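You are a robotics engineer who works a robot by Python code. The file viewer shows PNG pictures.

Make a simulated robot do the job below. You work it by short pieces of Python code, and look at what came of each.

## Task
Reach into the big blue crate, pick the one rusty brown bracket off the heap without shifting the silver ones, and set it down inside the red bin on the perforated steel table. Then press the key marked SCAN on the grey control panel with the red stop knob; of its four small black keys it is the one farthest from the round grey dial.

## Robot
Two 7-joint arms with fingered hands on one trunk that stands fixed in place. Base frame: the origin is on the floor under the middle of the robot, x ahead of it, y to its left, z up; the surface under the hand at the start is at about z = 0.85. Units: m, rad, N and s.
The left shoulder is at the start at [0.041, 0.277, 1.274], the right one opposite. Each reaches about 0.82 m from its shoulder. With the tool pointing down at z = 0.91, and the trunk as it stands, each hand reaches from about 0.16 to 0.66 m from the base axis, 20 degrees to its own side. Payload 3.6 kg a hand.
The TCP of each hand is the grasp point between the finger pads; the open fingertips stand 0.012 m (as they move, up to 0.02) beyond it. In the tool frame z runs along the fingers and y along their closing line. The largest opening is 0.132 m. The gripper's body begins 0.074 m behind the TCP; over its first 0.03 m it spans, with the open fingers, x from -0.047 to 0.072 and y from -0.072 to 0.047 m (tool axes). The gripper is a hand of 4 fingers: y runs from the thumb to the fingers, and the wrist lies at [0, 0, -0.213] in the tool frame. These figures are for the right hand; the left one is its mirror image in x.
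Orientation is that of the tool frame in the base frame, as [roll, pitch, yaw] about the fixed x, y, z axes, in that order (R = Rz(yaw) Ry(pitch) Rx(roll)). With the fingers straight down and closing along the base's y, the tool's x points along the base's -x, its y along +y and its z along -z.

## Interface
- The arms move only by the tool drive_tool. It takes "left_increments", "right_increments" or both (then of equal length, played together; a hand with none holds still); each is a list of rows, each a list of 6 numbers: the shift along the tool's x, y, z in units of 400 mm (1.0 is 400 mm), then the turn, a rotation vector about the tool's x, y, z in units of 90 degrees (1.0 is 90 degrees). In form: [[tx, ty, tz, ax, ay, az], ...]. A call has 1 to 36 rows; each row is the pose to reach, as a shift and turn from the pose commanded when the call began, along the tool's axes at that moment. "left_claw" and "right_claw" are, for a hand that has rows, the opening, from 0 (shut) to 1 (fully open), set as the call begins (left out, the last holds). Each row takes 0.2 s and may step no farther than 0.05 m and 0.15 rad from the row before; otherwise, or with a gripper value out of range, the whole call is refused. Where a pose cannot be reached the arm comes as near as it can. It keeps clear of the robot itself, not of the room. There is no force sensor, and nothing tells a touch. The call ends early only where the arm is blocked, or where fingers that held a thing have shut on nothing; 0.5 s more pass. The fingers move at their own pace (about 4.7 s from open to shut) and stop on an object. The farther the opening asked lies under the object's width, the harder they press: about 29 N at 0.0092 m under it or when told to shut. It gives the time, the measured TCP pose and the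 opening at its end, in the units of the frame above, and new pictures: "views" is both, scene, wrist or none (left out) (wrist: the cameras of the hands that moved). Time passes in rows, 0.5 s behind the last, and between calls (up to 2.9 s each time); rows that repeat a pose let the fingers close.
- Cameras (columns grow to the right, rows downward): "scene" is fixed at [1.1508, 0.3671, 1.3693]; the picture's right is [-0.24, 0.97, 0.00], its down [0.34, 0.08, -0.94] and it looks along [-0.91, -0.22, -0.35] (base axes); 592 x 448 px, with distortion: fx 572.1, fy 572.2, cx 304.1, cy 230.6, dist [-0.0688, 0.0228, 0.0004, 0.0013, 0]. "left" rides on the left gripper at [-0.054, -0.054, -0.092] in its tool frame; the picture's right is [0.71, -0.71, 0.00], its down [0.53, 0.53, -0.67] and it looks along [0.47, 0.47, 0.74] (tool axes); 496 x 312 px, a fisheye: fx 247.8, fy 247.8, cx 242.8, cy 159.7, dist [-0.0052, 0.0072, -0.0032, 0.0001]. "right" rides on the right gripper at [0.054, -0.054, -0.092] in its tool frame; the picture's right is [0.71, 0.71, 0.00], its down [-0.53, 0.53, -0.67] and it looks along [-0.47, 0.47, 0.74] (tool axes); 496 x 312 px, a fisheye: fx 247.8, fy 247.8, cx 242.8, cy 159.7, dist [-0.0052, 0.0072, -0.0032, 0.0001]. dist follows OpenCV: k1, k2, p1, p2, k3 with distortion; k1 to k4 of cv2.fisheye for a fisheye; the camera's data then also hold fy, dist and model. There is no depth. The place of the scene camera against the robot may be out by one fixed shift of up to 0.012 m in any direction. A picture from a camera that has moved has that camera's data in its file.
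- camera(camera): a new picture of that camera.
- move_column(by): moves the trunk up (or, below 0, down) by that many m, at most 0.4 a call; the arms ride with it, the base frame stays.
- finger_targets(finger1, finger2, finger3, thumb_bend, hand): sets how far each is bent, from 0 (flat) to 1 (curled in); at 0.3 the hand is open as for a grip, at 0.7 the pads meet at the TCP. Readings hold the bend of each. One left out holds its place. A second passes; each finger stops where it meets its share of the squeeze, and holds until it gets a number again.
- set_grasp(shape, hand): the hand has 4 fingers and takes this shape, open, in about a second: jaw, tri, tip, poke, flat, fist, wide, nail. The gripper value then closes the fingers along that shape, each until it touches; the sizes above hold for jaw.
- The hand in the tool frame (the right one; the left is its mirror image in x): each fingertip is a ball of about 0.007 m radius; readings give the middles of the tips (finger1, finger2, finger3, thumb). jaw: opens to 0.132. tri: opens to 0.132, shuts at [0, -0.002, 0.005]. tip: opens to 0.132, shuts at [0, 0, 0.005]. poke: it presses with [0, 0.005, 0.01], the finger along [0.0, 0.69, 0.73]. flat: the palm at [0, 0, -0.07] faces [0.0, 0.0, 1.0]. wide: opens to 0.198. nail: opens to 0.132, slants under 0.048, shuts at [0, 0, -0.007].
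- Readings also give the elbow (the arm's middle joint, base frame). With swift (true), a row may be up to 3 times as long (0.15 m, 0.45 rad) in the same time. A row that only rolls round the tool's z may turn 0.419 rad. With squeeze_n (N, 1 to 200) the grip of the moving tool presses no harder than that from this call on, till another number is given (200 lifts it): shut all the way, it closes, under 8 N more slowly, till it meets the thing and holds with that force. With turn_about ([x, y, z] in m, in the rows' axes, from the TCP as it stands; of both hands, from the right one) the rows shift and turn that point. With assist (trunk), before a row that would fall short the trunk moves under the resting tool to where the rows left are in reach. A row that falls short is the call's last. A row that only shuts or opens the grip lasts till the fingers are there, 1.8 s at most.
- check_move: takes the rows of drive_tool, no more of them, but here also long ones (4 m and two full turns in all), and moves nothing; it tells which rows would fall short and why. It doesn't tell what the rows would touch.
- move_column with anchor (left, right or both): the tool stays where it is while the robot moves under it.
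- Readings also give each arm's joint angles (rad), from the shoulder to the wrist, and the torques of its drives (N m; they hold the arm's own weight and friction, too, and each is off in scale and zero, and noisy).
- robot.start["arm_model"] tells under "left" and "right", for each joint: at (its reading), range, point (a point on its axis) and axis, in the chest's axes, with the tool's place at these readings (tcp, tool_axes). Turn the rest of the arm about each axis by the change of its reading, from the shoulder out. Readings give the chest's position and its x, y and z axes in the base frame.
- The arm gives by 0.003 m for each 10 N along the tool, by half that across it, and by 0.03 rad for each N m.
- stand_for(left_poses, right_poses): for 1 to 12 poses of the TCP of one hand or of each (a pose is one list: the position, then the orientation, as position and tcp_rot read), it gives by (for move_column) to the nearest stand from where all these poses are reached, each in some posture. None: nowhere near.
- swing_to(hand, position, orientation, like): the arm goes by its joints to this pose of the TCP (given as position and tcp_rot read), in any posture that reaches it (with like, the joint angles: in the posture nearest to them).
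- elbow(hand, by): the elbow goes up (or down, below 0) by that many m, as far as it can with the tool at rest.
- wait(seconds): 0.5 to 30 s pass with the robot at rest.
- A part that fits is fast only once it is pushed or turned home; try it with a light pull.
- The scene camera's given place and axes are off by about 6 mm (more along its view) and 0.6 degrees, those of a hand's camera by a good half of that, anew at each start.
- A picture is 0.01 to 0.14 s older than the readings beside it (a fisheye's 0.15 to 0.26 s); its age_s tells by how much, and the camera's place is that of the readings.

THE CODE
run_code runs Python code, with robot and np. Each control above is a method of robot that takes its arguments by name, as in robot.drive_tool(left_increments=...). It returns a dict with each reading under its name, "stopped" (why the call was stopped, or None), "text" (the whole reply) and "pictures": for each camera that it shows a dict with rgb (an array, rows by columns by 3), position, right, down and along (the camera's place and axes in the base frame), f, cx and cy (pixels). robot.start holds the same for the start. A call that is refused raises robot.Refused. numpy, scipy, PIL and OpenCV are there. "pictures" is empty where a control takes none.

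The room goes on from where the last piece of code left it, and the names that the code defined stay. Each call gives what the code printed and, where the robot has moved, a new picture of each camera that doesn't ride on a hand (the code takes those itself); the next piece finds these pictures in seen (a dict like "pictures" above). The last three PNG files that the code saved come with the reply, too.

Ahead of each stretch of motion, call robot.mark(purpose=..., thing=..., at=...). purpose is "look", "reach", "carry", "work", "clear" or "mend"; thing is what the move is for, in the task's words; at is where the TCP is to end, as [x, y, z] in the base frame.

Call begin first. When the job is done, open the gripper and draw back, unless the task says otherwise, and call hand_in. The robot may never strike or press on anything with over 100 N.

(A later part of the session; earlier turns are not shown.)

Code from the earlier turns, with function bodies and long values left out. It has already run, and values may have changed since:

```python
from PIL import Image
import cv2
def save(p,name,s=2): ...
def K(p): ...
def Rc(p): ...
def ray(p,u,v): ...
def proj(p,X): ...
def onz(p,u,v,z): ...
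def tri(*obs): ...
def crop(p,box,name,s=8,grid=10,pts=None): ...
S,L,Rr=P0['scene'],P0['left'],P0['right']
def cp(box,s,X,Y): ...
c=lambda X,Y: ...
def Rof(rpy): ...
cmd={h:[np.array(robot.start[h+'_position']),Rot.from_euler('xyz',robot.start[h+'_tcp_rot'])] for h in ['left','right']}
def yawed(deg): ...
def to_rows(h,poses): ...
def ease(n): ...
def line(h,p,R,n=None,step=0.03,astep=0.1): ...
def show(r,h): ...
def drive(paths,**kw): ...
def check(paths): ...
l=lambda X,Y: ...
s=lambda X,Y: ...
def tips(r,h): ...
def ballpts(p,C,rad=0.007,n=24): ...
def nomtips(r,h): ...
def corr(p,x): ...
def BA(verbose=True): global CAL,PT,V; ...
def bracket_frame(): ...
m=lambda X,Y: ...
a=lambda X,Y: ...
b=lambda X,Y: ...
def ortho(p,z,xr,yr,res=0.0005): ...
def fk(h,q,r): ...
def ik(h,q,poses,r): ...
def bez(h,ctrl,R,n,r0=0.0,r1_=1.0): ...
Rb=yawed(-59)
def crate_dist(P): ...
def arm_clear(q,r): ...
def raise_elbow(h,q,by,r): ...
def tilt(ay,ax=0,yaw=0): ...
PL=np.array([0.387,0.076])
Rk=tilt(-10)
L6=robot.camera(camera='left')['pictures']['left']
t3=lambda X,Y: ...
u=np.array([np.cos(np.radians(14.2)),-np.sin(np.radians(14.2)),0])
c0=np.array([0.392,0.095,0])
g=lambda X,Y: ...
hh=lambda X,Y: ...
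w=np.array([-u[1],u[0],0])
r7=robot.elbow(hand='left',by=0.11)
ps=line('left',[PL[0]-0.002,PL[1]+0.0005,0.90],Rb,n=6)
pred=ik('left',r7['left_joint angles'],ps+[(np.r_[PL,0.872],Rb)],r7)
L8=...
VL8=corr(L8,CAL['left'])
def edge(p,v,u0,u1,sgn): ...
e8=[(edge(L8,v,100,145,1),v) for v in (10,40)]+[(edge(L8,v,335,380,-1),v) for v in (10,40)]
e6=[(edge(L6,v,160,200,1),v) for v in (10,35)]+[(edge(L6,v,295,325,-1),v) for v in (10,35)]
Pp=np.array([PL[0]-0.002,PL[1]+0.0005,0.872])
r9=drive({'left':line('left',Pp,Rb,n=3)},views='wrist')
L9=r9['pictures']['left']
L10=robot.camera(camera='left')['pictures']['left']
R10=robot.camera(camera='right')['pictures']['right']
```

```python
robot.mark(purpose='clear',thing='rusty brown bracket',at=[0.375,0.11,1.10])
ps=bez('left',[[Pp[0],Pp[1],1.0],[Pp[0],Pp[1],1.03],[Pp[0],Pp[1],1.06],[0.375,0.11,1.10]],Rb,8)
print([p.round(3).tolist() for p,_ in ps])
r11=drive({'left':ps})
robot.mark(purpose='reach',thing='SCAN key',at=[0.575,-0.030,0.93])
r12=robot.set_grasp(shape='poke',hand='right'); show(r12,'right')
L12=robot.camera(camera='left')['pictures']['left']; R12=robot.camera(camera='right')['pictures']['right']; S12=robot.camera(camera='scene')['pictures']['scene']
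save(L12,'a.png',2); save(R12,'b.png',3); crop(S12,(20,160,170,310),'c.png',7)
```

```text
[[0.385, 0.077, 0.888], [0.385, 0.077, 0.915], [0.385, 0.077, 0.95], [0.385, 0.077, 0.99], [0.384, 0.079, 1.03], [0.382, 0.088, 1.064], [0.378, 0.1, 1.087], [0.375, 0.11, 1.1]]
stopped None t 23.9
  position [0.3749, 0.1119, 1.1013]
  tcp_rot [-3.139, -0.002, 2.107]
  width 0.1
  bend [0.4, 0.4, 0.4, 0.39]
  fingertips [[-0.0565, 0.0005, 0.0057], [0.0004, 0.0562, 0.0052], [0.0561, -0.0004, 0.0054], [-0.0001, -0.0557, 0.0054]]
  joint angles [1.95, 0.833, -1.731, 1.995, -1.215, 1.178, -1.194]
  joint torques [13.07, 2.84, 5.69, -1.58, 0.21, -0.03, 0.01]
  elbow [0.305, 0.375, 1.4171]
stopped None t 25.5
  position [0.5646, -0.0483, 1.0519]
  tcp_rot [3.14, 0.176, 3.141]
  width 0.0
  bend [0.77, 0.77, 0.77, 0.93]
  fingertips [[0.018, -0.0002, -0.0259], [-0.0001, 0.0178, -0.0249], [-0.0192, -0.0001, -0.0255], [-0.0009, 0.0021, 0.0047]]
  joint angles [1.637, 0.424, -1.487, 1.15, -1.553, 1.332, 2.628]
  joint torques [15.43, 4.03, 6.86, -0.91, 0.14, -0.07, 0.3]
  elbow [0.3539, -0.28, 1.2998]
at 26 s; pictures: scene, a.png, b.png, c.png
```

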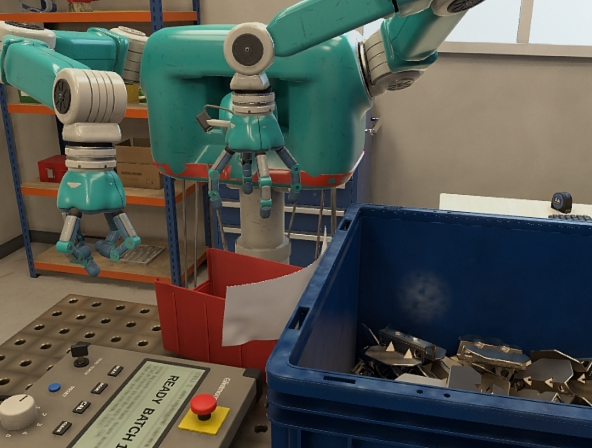

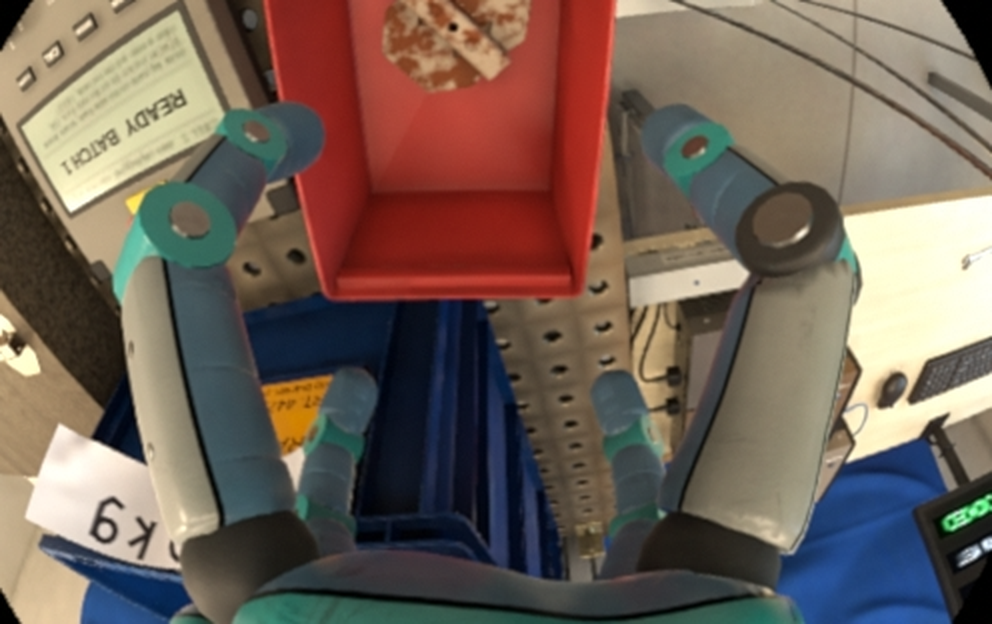

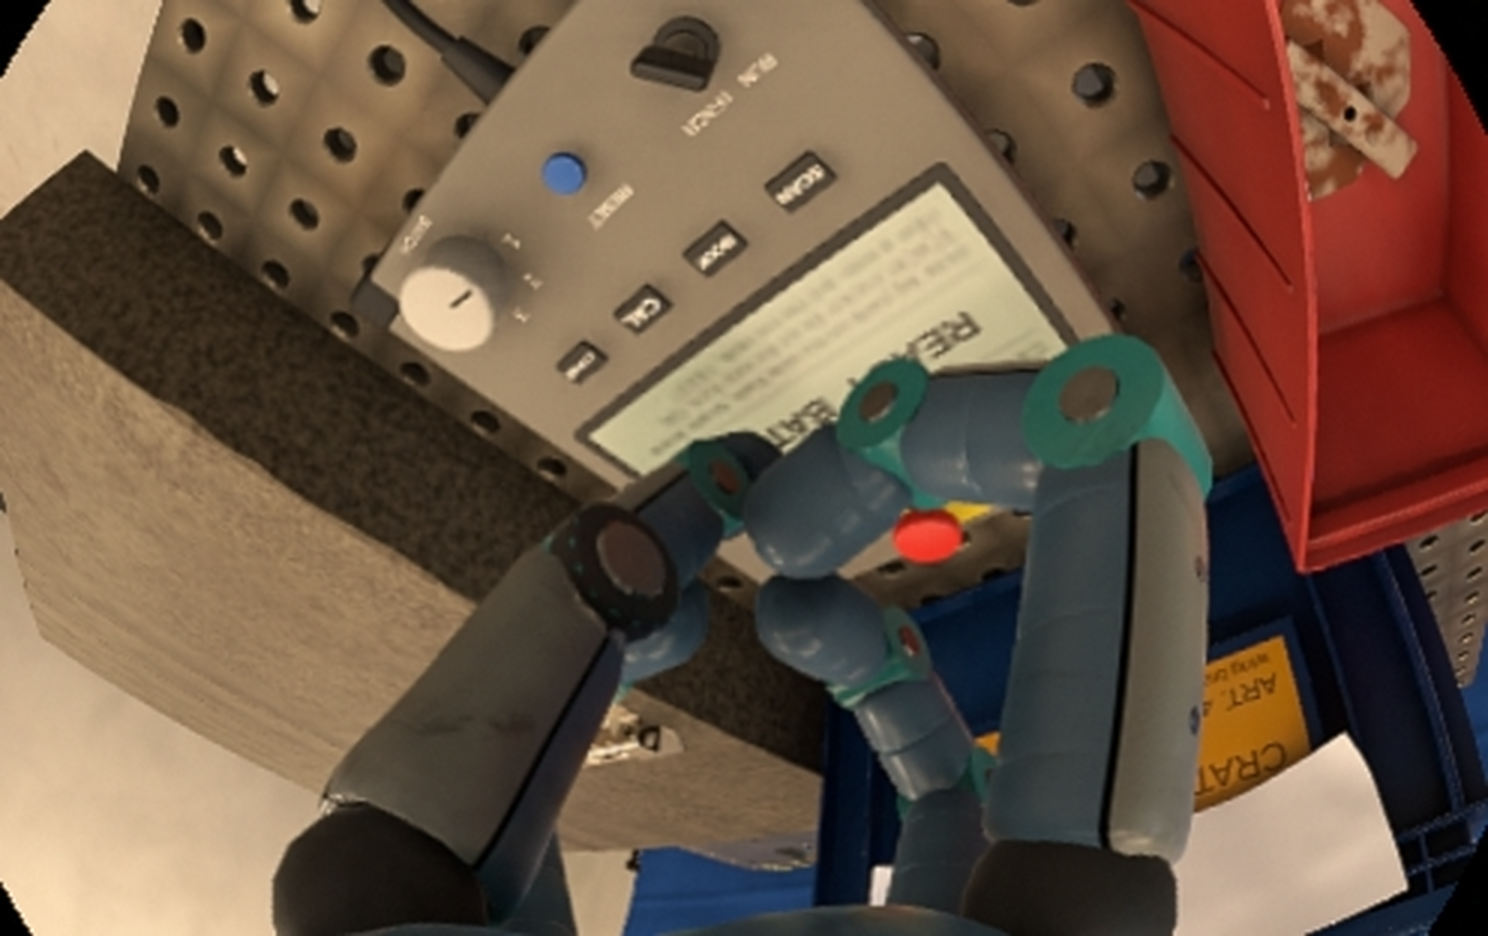

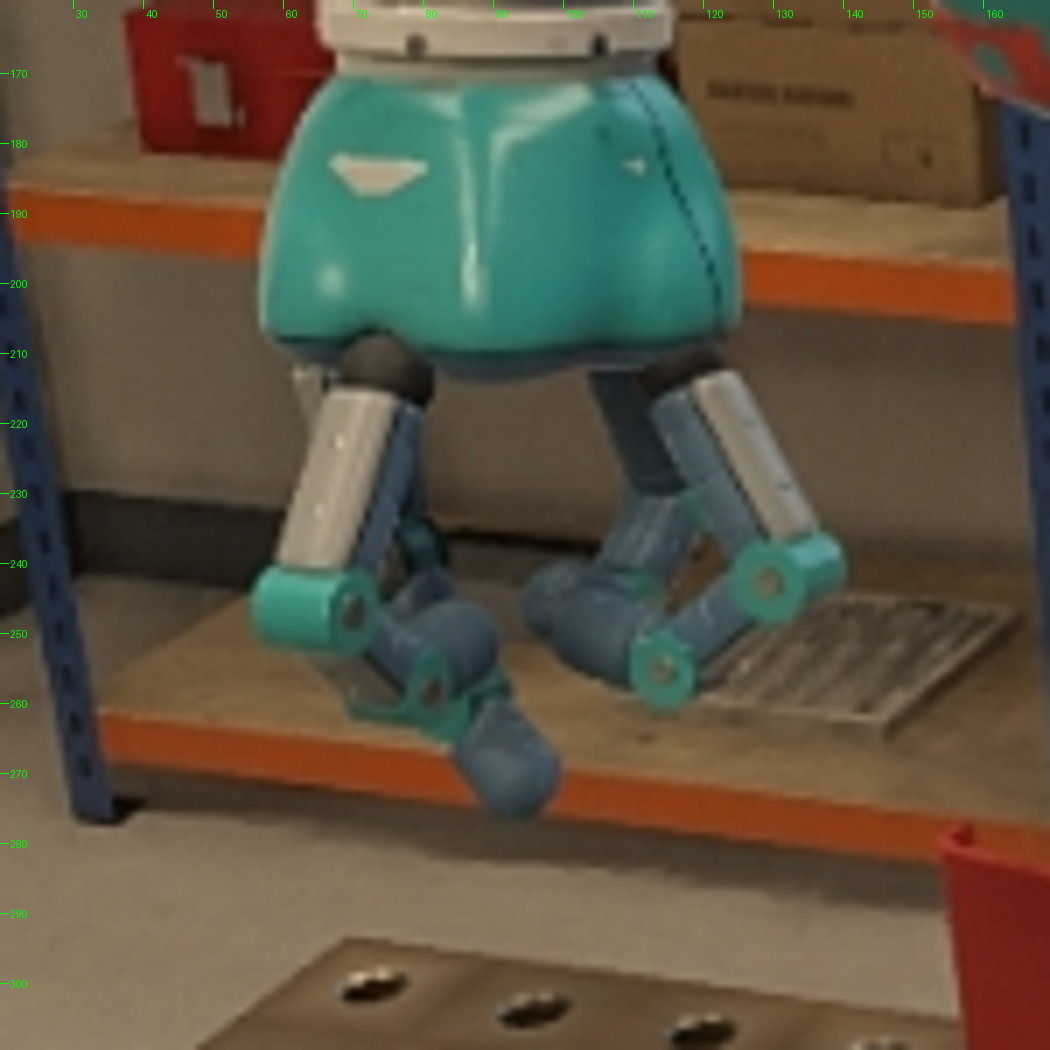

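```python
KEY=PT['scan'].copy(); tipT=np.array([0,0.0018,0.005])
print('tip pred in scene',proj(V['S'],np.array(r12['right_position'])+Rk.apply(tipT)))
off=np.array([0.5646,-0.049,1.052])-cmd['right'][0]; print(off)
touch=KEY+[0,0,0.007]-Rk.apply(tipT); print(touch)
robot.mark(purpose='reach',thing='SCAN key',at=touch.round(3).tolist())
goal=touch-off+[0,0,0.01]
ps=bez('right',[goal+[0,0,0.07],goal],Rk,6)
check({'right':ps+[(goal-[0,0,0.018],Rk)]})
r13=drive({'right':ps})
L13=robot.camera(camera='left')['pictures']['left']; R13=robot.camera(camera='right')['pictures']['right']; S13=robot.camera(camera='scene')['pictures']['scene']
C=np.array(r13['right_position'])+Rof(r13['right_tcp_rot']).apply(tipT); print(C,KEY)
crop(R13,(150,50,350,220),'a.png',6,pts=np.vstack([ballpts(corr(R13,CAL['right']),C),proj(corr(R13,CAL['right']),[KEY,PT['mode']])]))
crop(S13,(60,300,180,410),'b.png',9,pts=np.vstack([ballpts(V['S'],C,n=12),proj(V['S'],KEY)]))
```

```text
tip pred in scene [[ 94.44526254 270.34445843]]
[-0.0004  0.001   0.002 ]
[ 0.57379053 -0.03178655  0.91651475]
every row is in reach
right fingertips at the last pose, as now bent (base frame): [[0.551, -0.032, 0.932], [0.569, -0.015, 0.934], [0.587, -0.032, 0.938], [0.574, -0.03, 0.904]]
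stopped None t 27.2
  position [0.5725, -0.0329, 0.9276]
  tcp_rot [3.14, 0.176, 3.141]
  width 0.0
  bend [0.76, 0.77, 0.76, 0.89]
  fingertips [[0.0198, -0.0003, -0.0271], [0.0, 0.0189, -0.0263], [-0.02, 0.0007, -0.0279], [0.0007, 0.0005, 0.0044]]
  joint angles [1.461, 0.227, -1.567, 0.897, -1.648, 1.159, 2.566]
  joint torques [16.12, 2.65, 5.83, -0.71, 0.15, 0.02, 0.24]
  elbow [0.3481, -0.2399, 1.2262]
[ 0.57337603 -0.03109256  0.92268007] [ 0.57465878 -0.02998655  0.90459071]
at 27 s; pictures: scene, a.png, b.png
```

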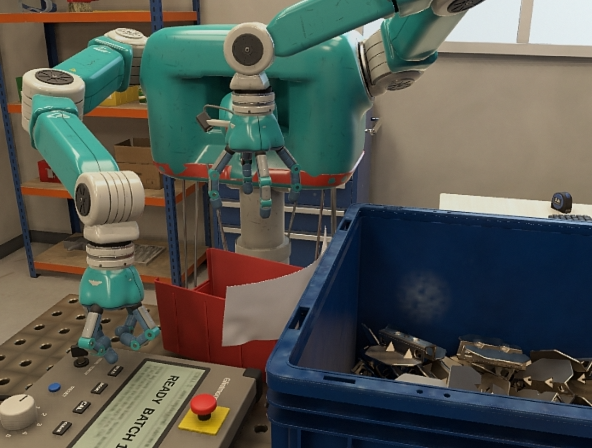

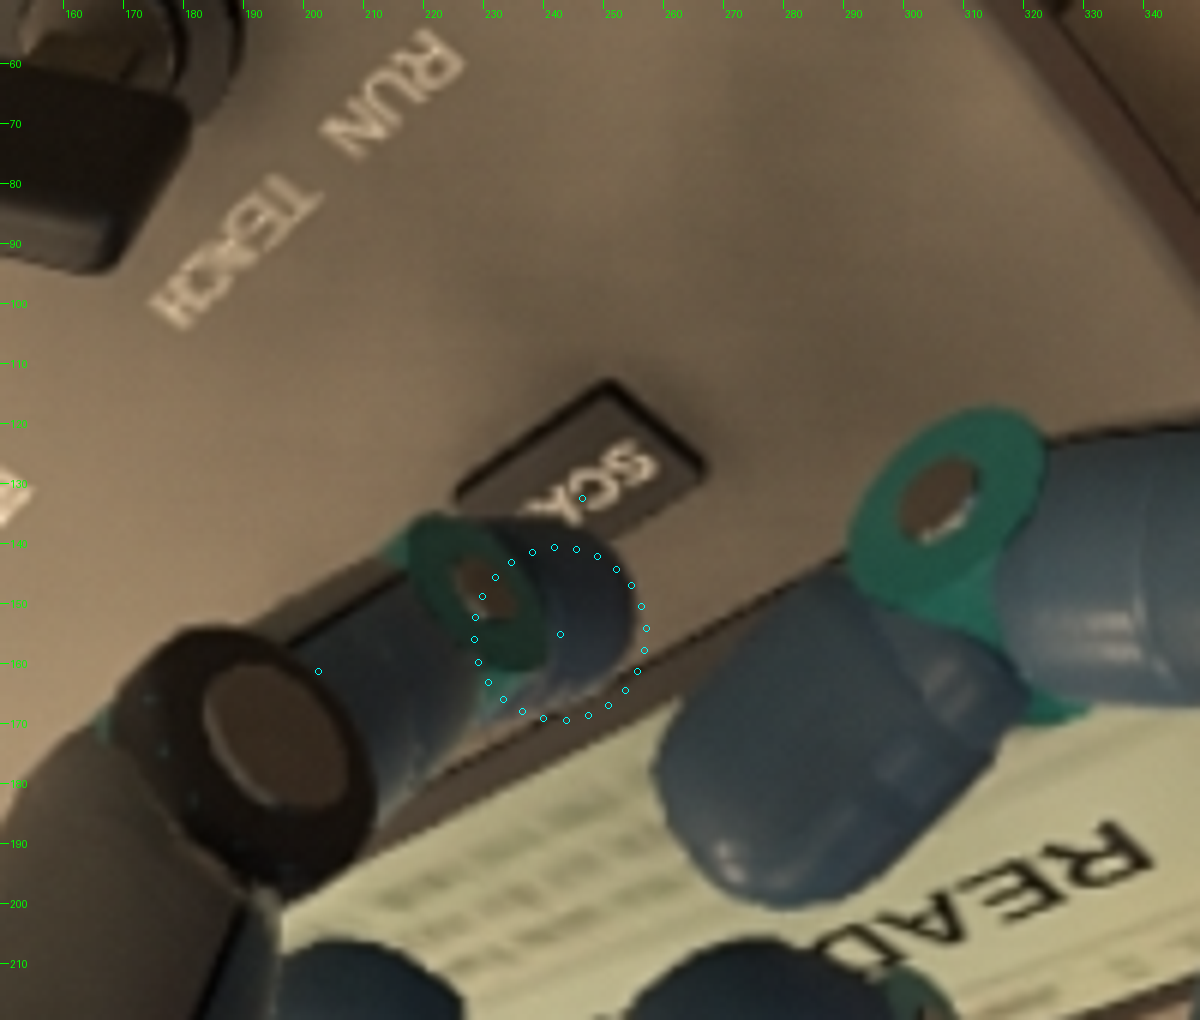

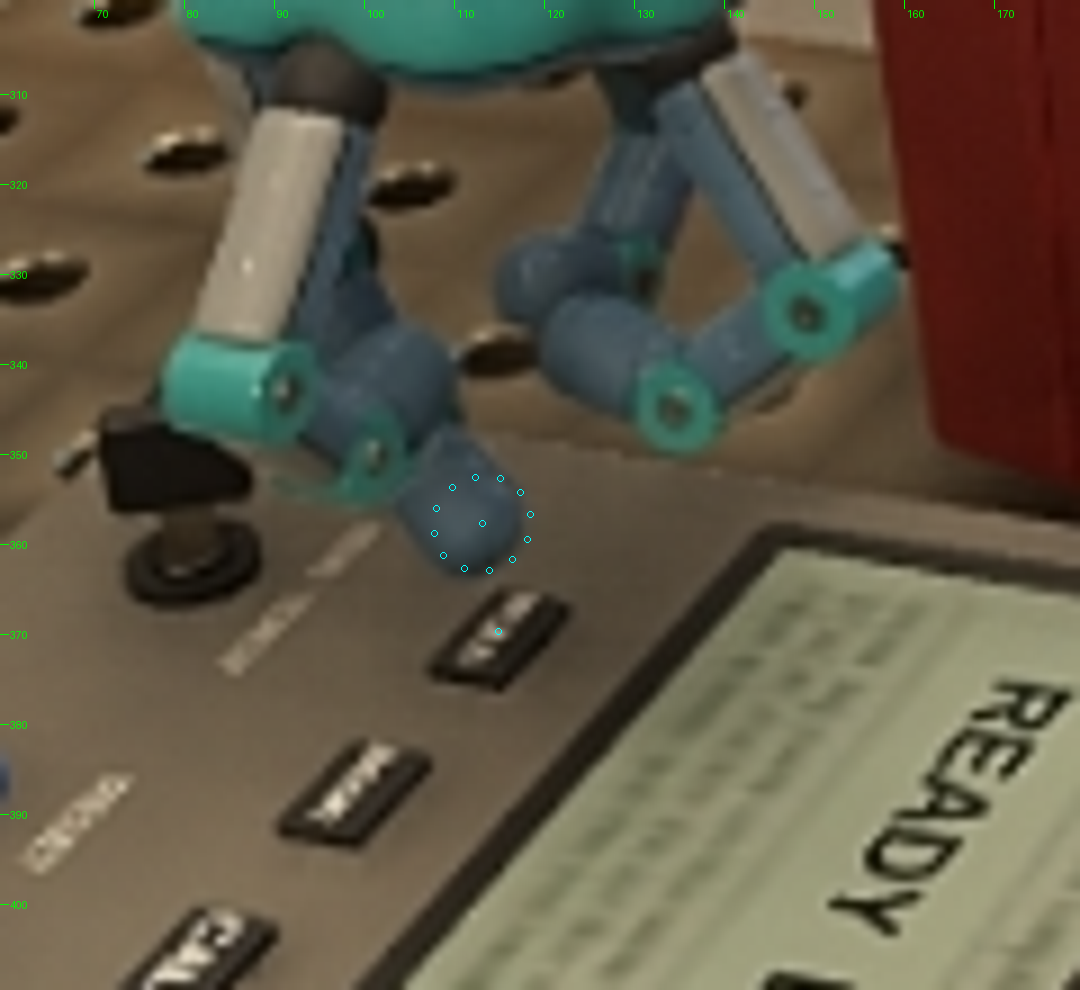

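```python
p0=cmd['right'][0].copy(); d=np.array([0.001,0.002,0])
robot.mark(purpose='work',thing='SCAN key',at=[0.574,-0.031,0.912])
r14=drive({'right':[(p0+d+[0,0,-0.006],Rk),(p0+d+[0,0,-0.012],Rk),(p0+d+[0,0,-0.016],Rk)]})
R14=robot.camera(camera='right')['pictures']['right']; S14=robot.camera(camera='scene')['pictures']['scene']
print(cmd['right'][0]+off, R14['position']-R13['position'])
crop(R14,(150,50,350,220),'a.png',6)
crop(S14,(60,300,240,448),'b.png',7)
```

```text
stopped None t 28.1
  position [0.5749, -0.0313, 0.9154]
  tcp_rot [3.142, 0.178, 3.141]
  width 0.0
  bend [0.76, 0.77, 0.76, 0.92]
  fingertips [[0.0198, -0.0003, -0.0271], [0.0, 0.0189, -0.0263], [-0.02, 0.0007, -0.0279], [-0.0001, 0.0017, 0.0035]]
  joint angles [1.44, 0.19, -1.571, 0.827, -1.651, 1.143, 2.532]
  joint torques [12.23, 1.46, 4.55, -0.15, 0.37, -0.5, 0.25]
  elbow [0.3456, -0.229, 1.2137]
[ 0.57479053 -0.02978655  0.91051475] [ 0.0023  0.0014 -0.0112]
at 28 s; pictures: scene, a.png, b.png
```

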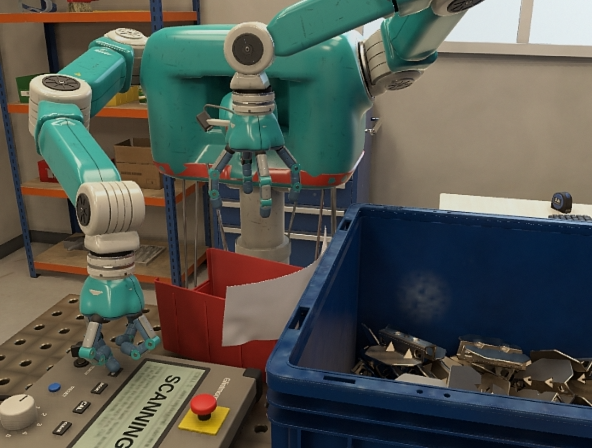

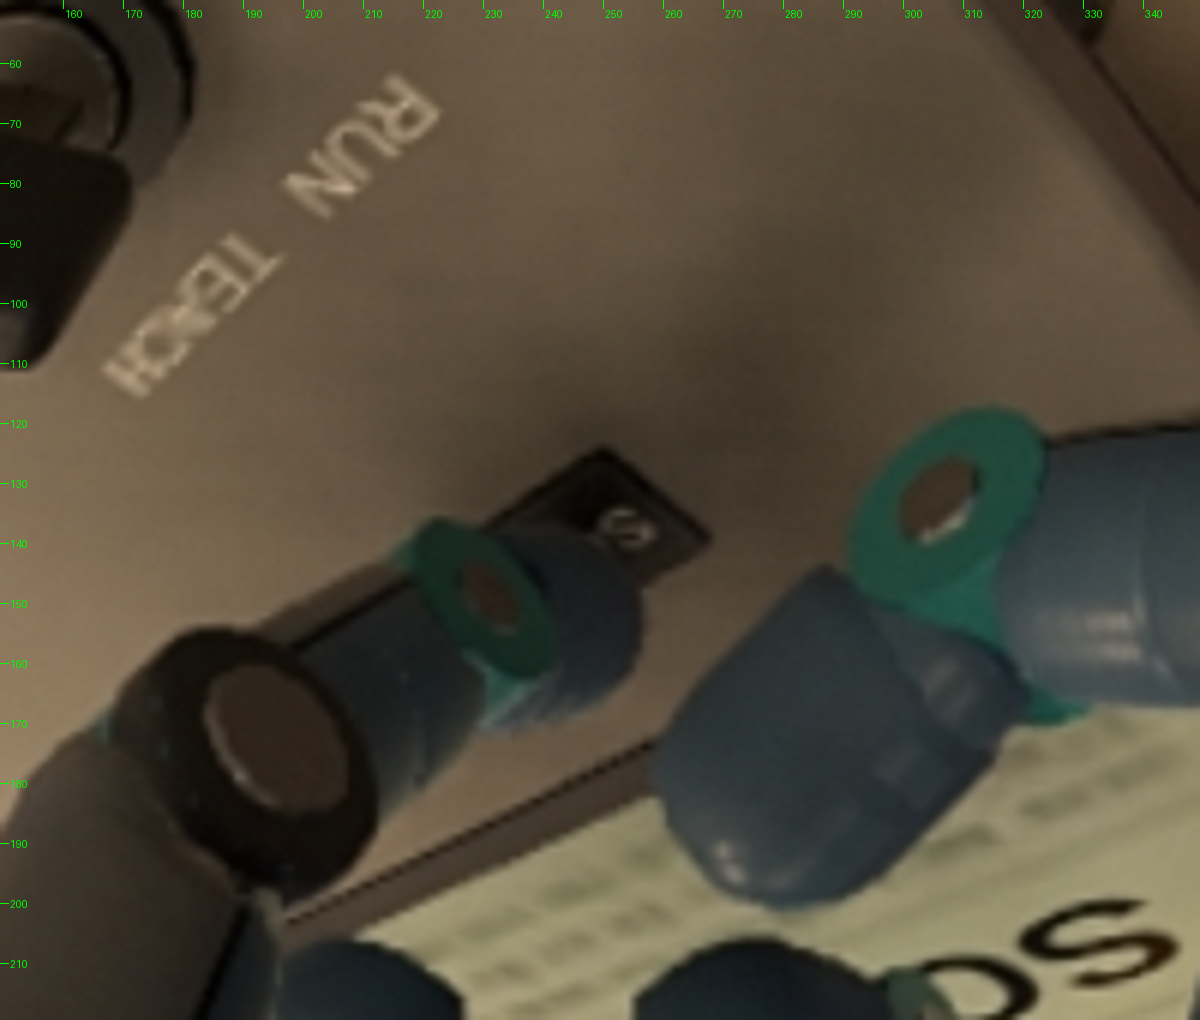

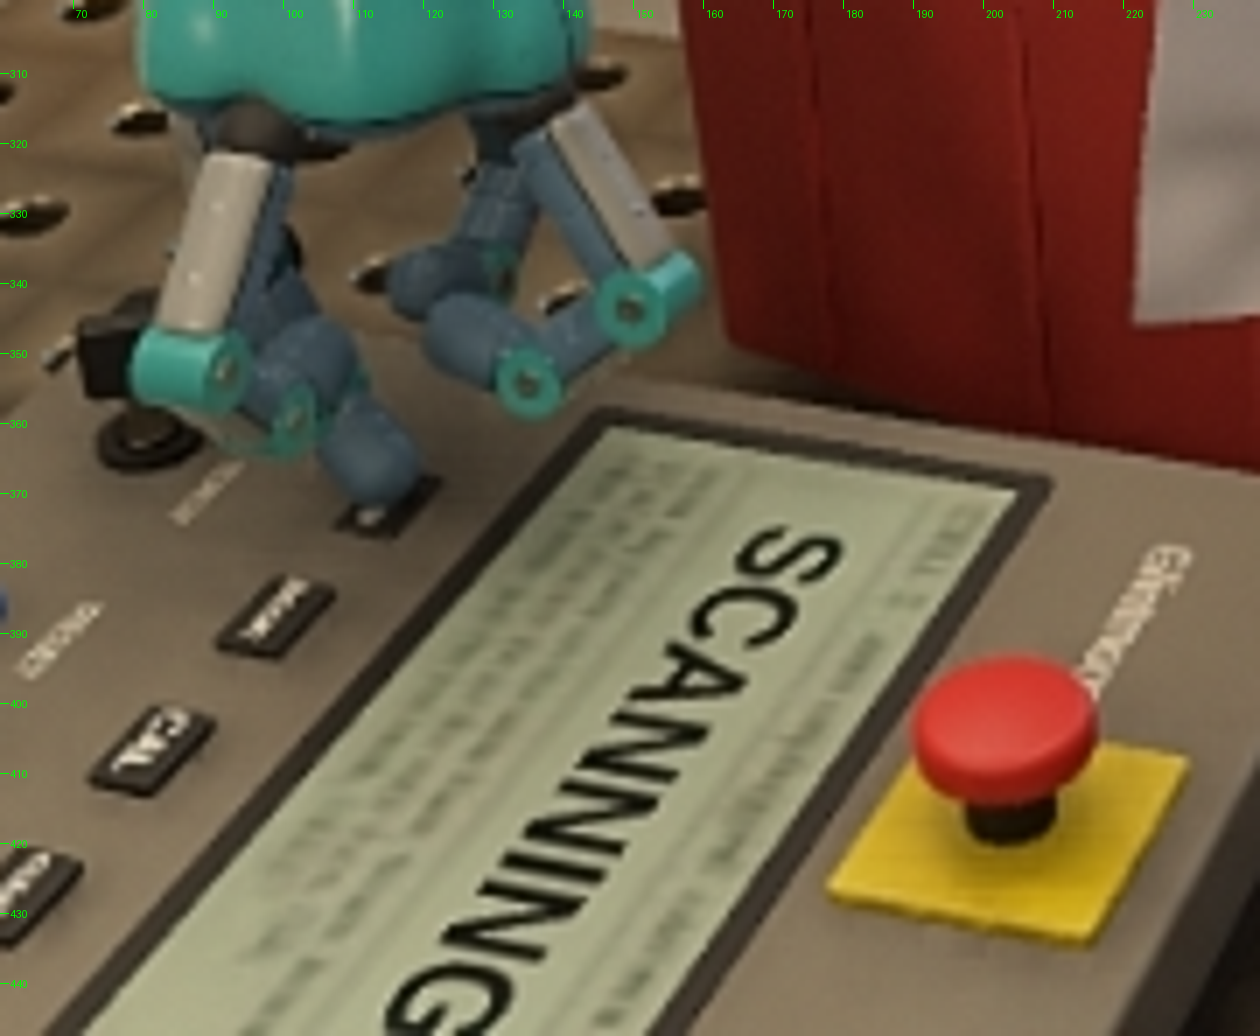

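```python
robot.mark(purpose='clear',thing='SCAN key',at=[0.555,-0.06,1.07])
p0=cmd['right'][0].copy()
r15=drive({'right':bez('right',[p0+[0,0,0.09],[0.555,-0.06,1.07]],Rk,6)})
r16=robot.set_grasp(shape='jaw',hand='right'); show(r16,'right')
Lf=robot.camera(camera='left')['pictures']['left']; Rf=robot.camera(camera='right')['pictures']['right']; Sf=robot.camera(camera='scene')['pictures']['scene']
save(Lf,'a.png',2); save(Rf,'b.png',2)
Image.fromarray(np.vstack([S['rgb'][230:],Sf['rgb'][230:]])).resize((1480,1090),Image.LANCZOS).save('c.png')
```

```text
stopped None t 29.7
  position [0.5527, -0.0595, 1.0724]
  tcp_rot [3.14, 0.178, 3.141]
  width 0.0
  bend [0.76, 0.77, 0.76, 0.89]
  fingertips [[0.0198, -0.0003, -0.0271], [0.0, 0.0189, -0.0263], [-0.02, 0.0007, -0.0279], [-0.0006, 0.0001, 0.0053]]
  joint angles [1.658, 0.496, -1.47, 1.255, -1.545, 1.358, 2.667]
  joint torques [15.4, 3.08, 6.94, -1.08, 0.21, 0.03, 0.22]
  elbow [0.3502, -0.3005, 1.3122]
stopped None t 30.6
  position [0.5528, -0.0593, 1.0723]
  tcp_rot [3.14, 0.176, 3.141]
  width 0.129
  bend [0.31, 0.31, 0.31, 0.32]
  fingertips [[0.0713, 0.0006, 0.0054], [-0.0007, 0.0719, 0.0061], [-0.0711, -0.0005, 0.006], [0.0002, -0.0713, 0.0057]]
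  joint angles [1.658, 0.494, -1.47, 1.253, -1.545, 1.36, 2.665]
  joint torques [15.82, 3.85, 7.04, -1.06, 0.14, 0.04, 0.24]
  elbow [0.3527, -0.2969, 1.315]
at 31 s; pictures: scene, a.png, b.png, c.png
```

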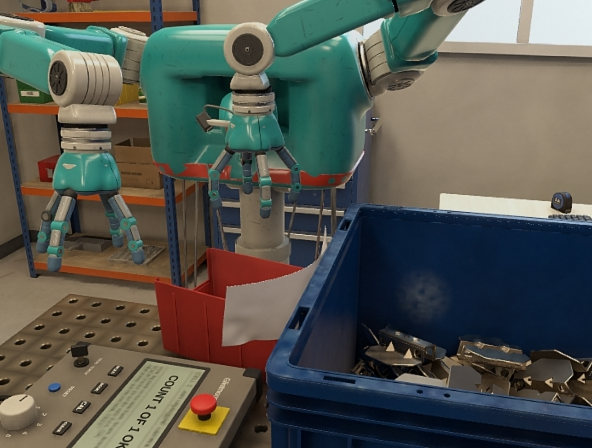

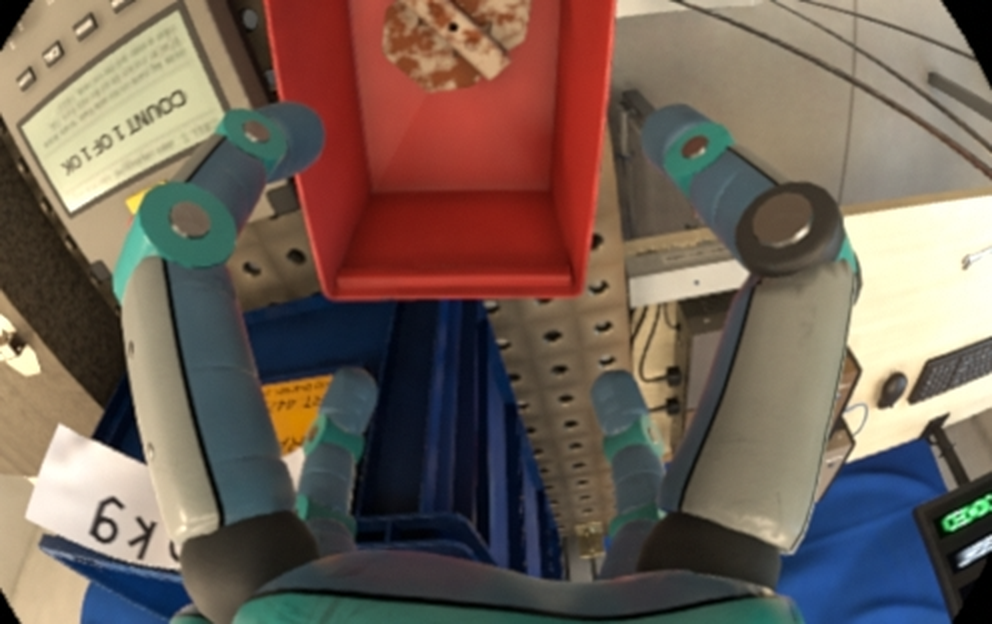

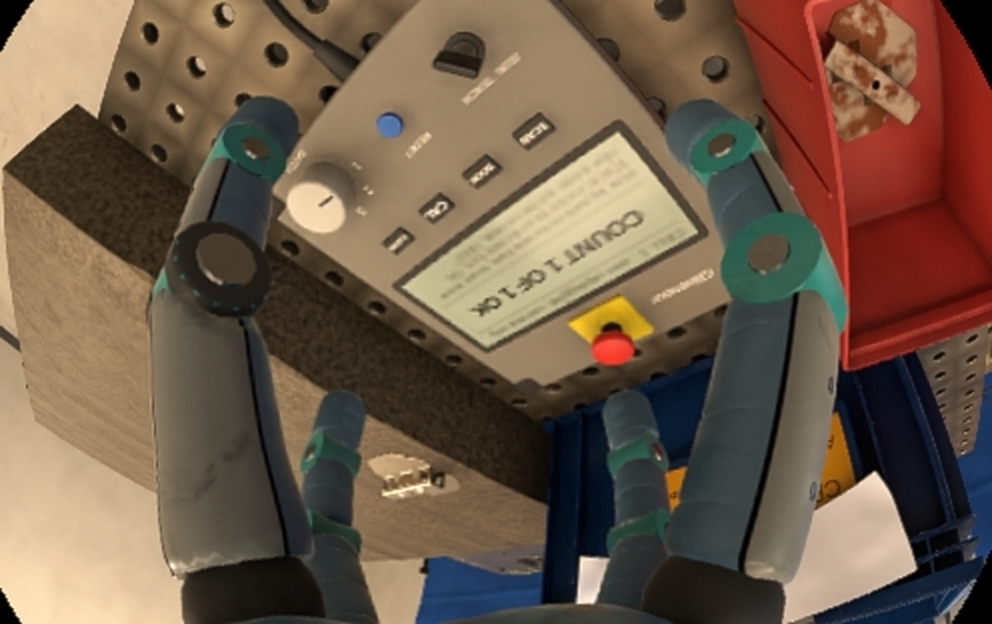

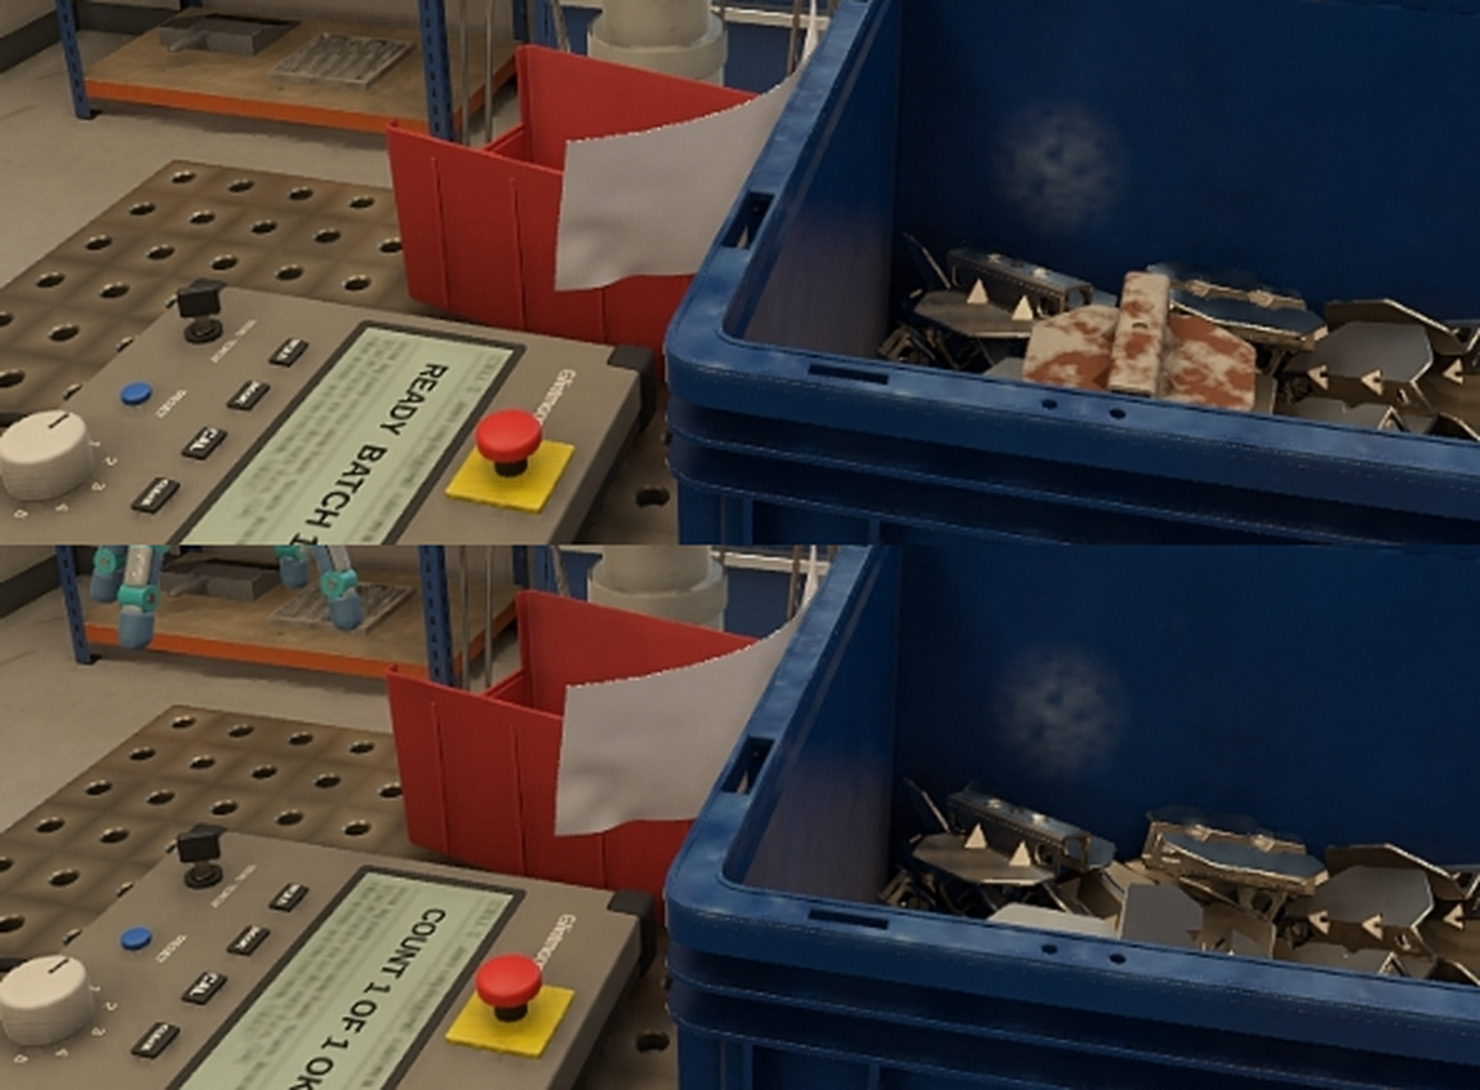

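Request:
hand_in()

```text
Handed in.
```

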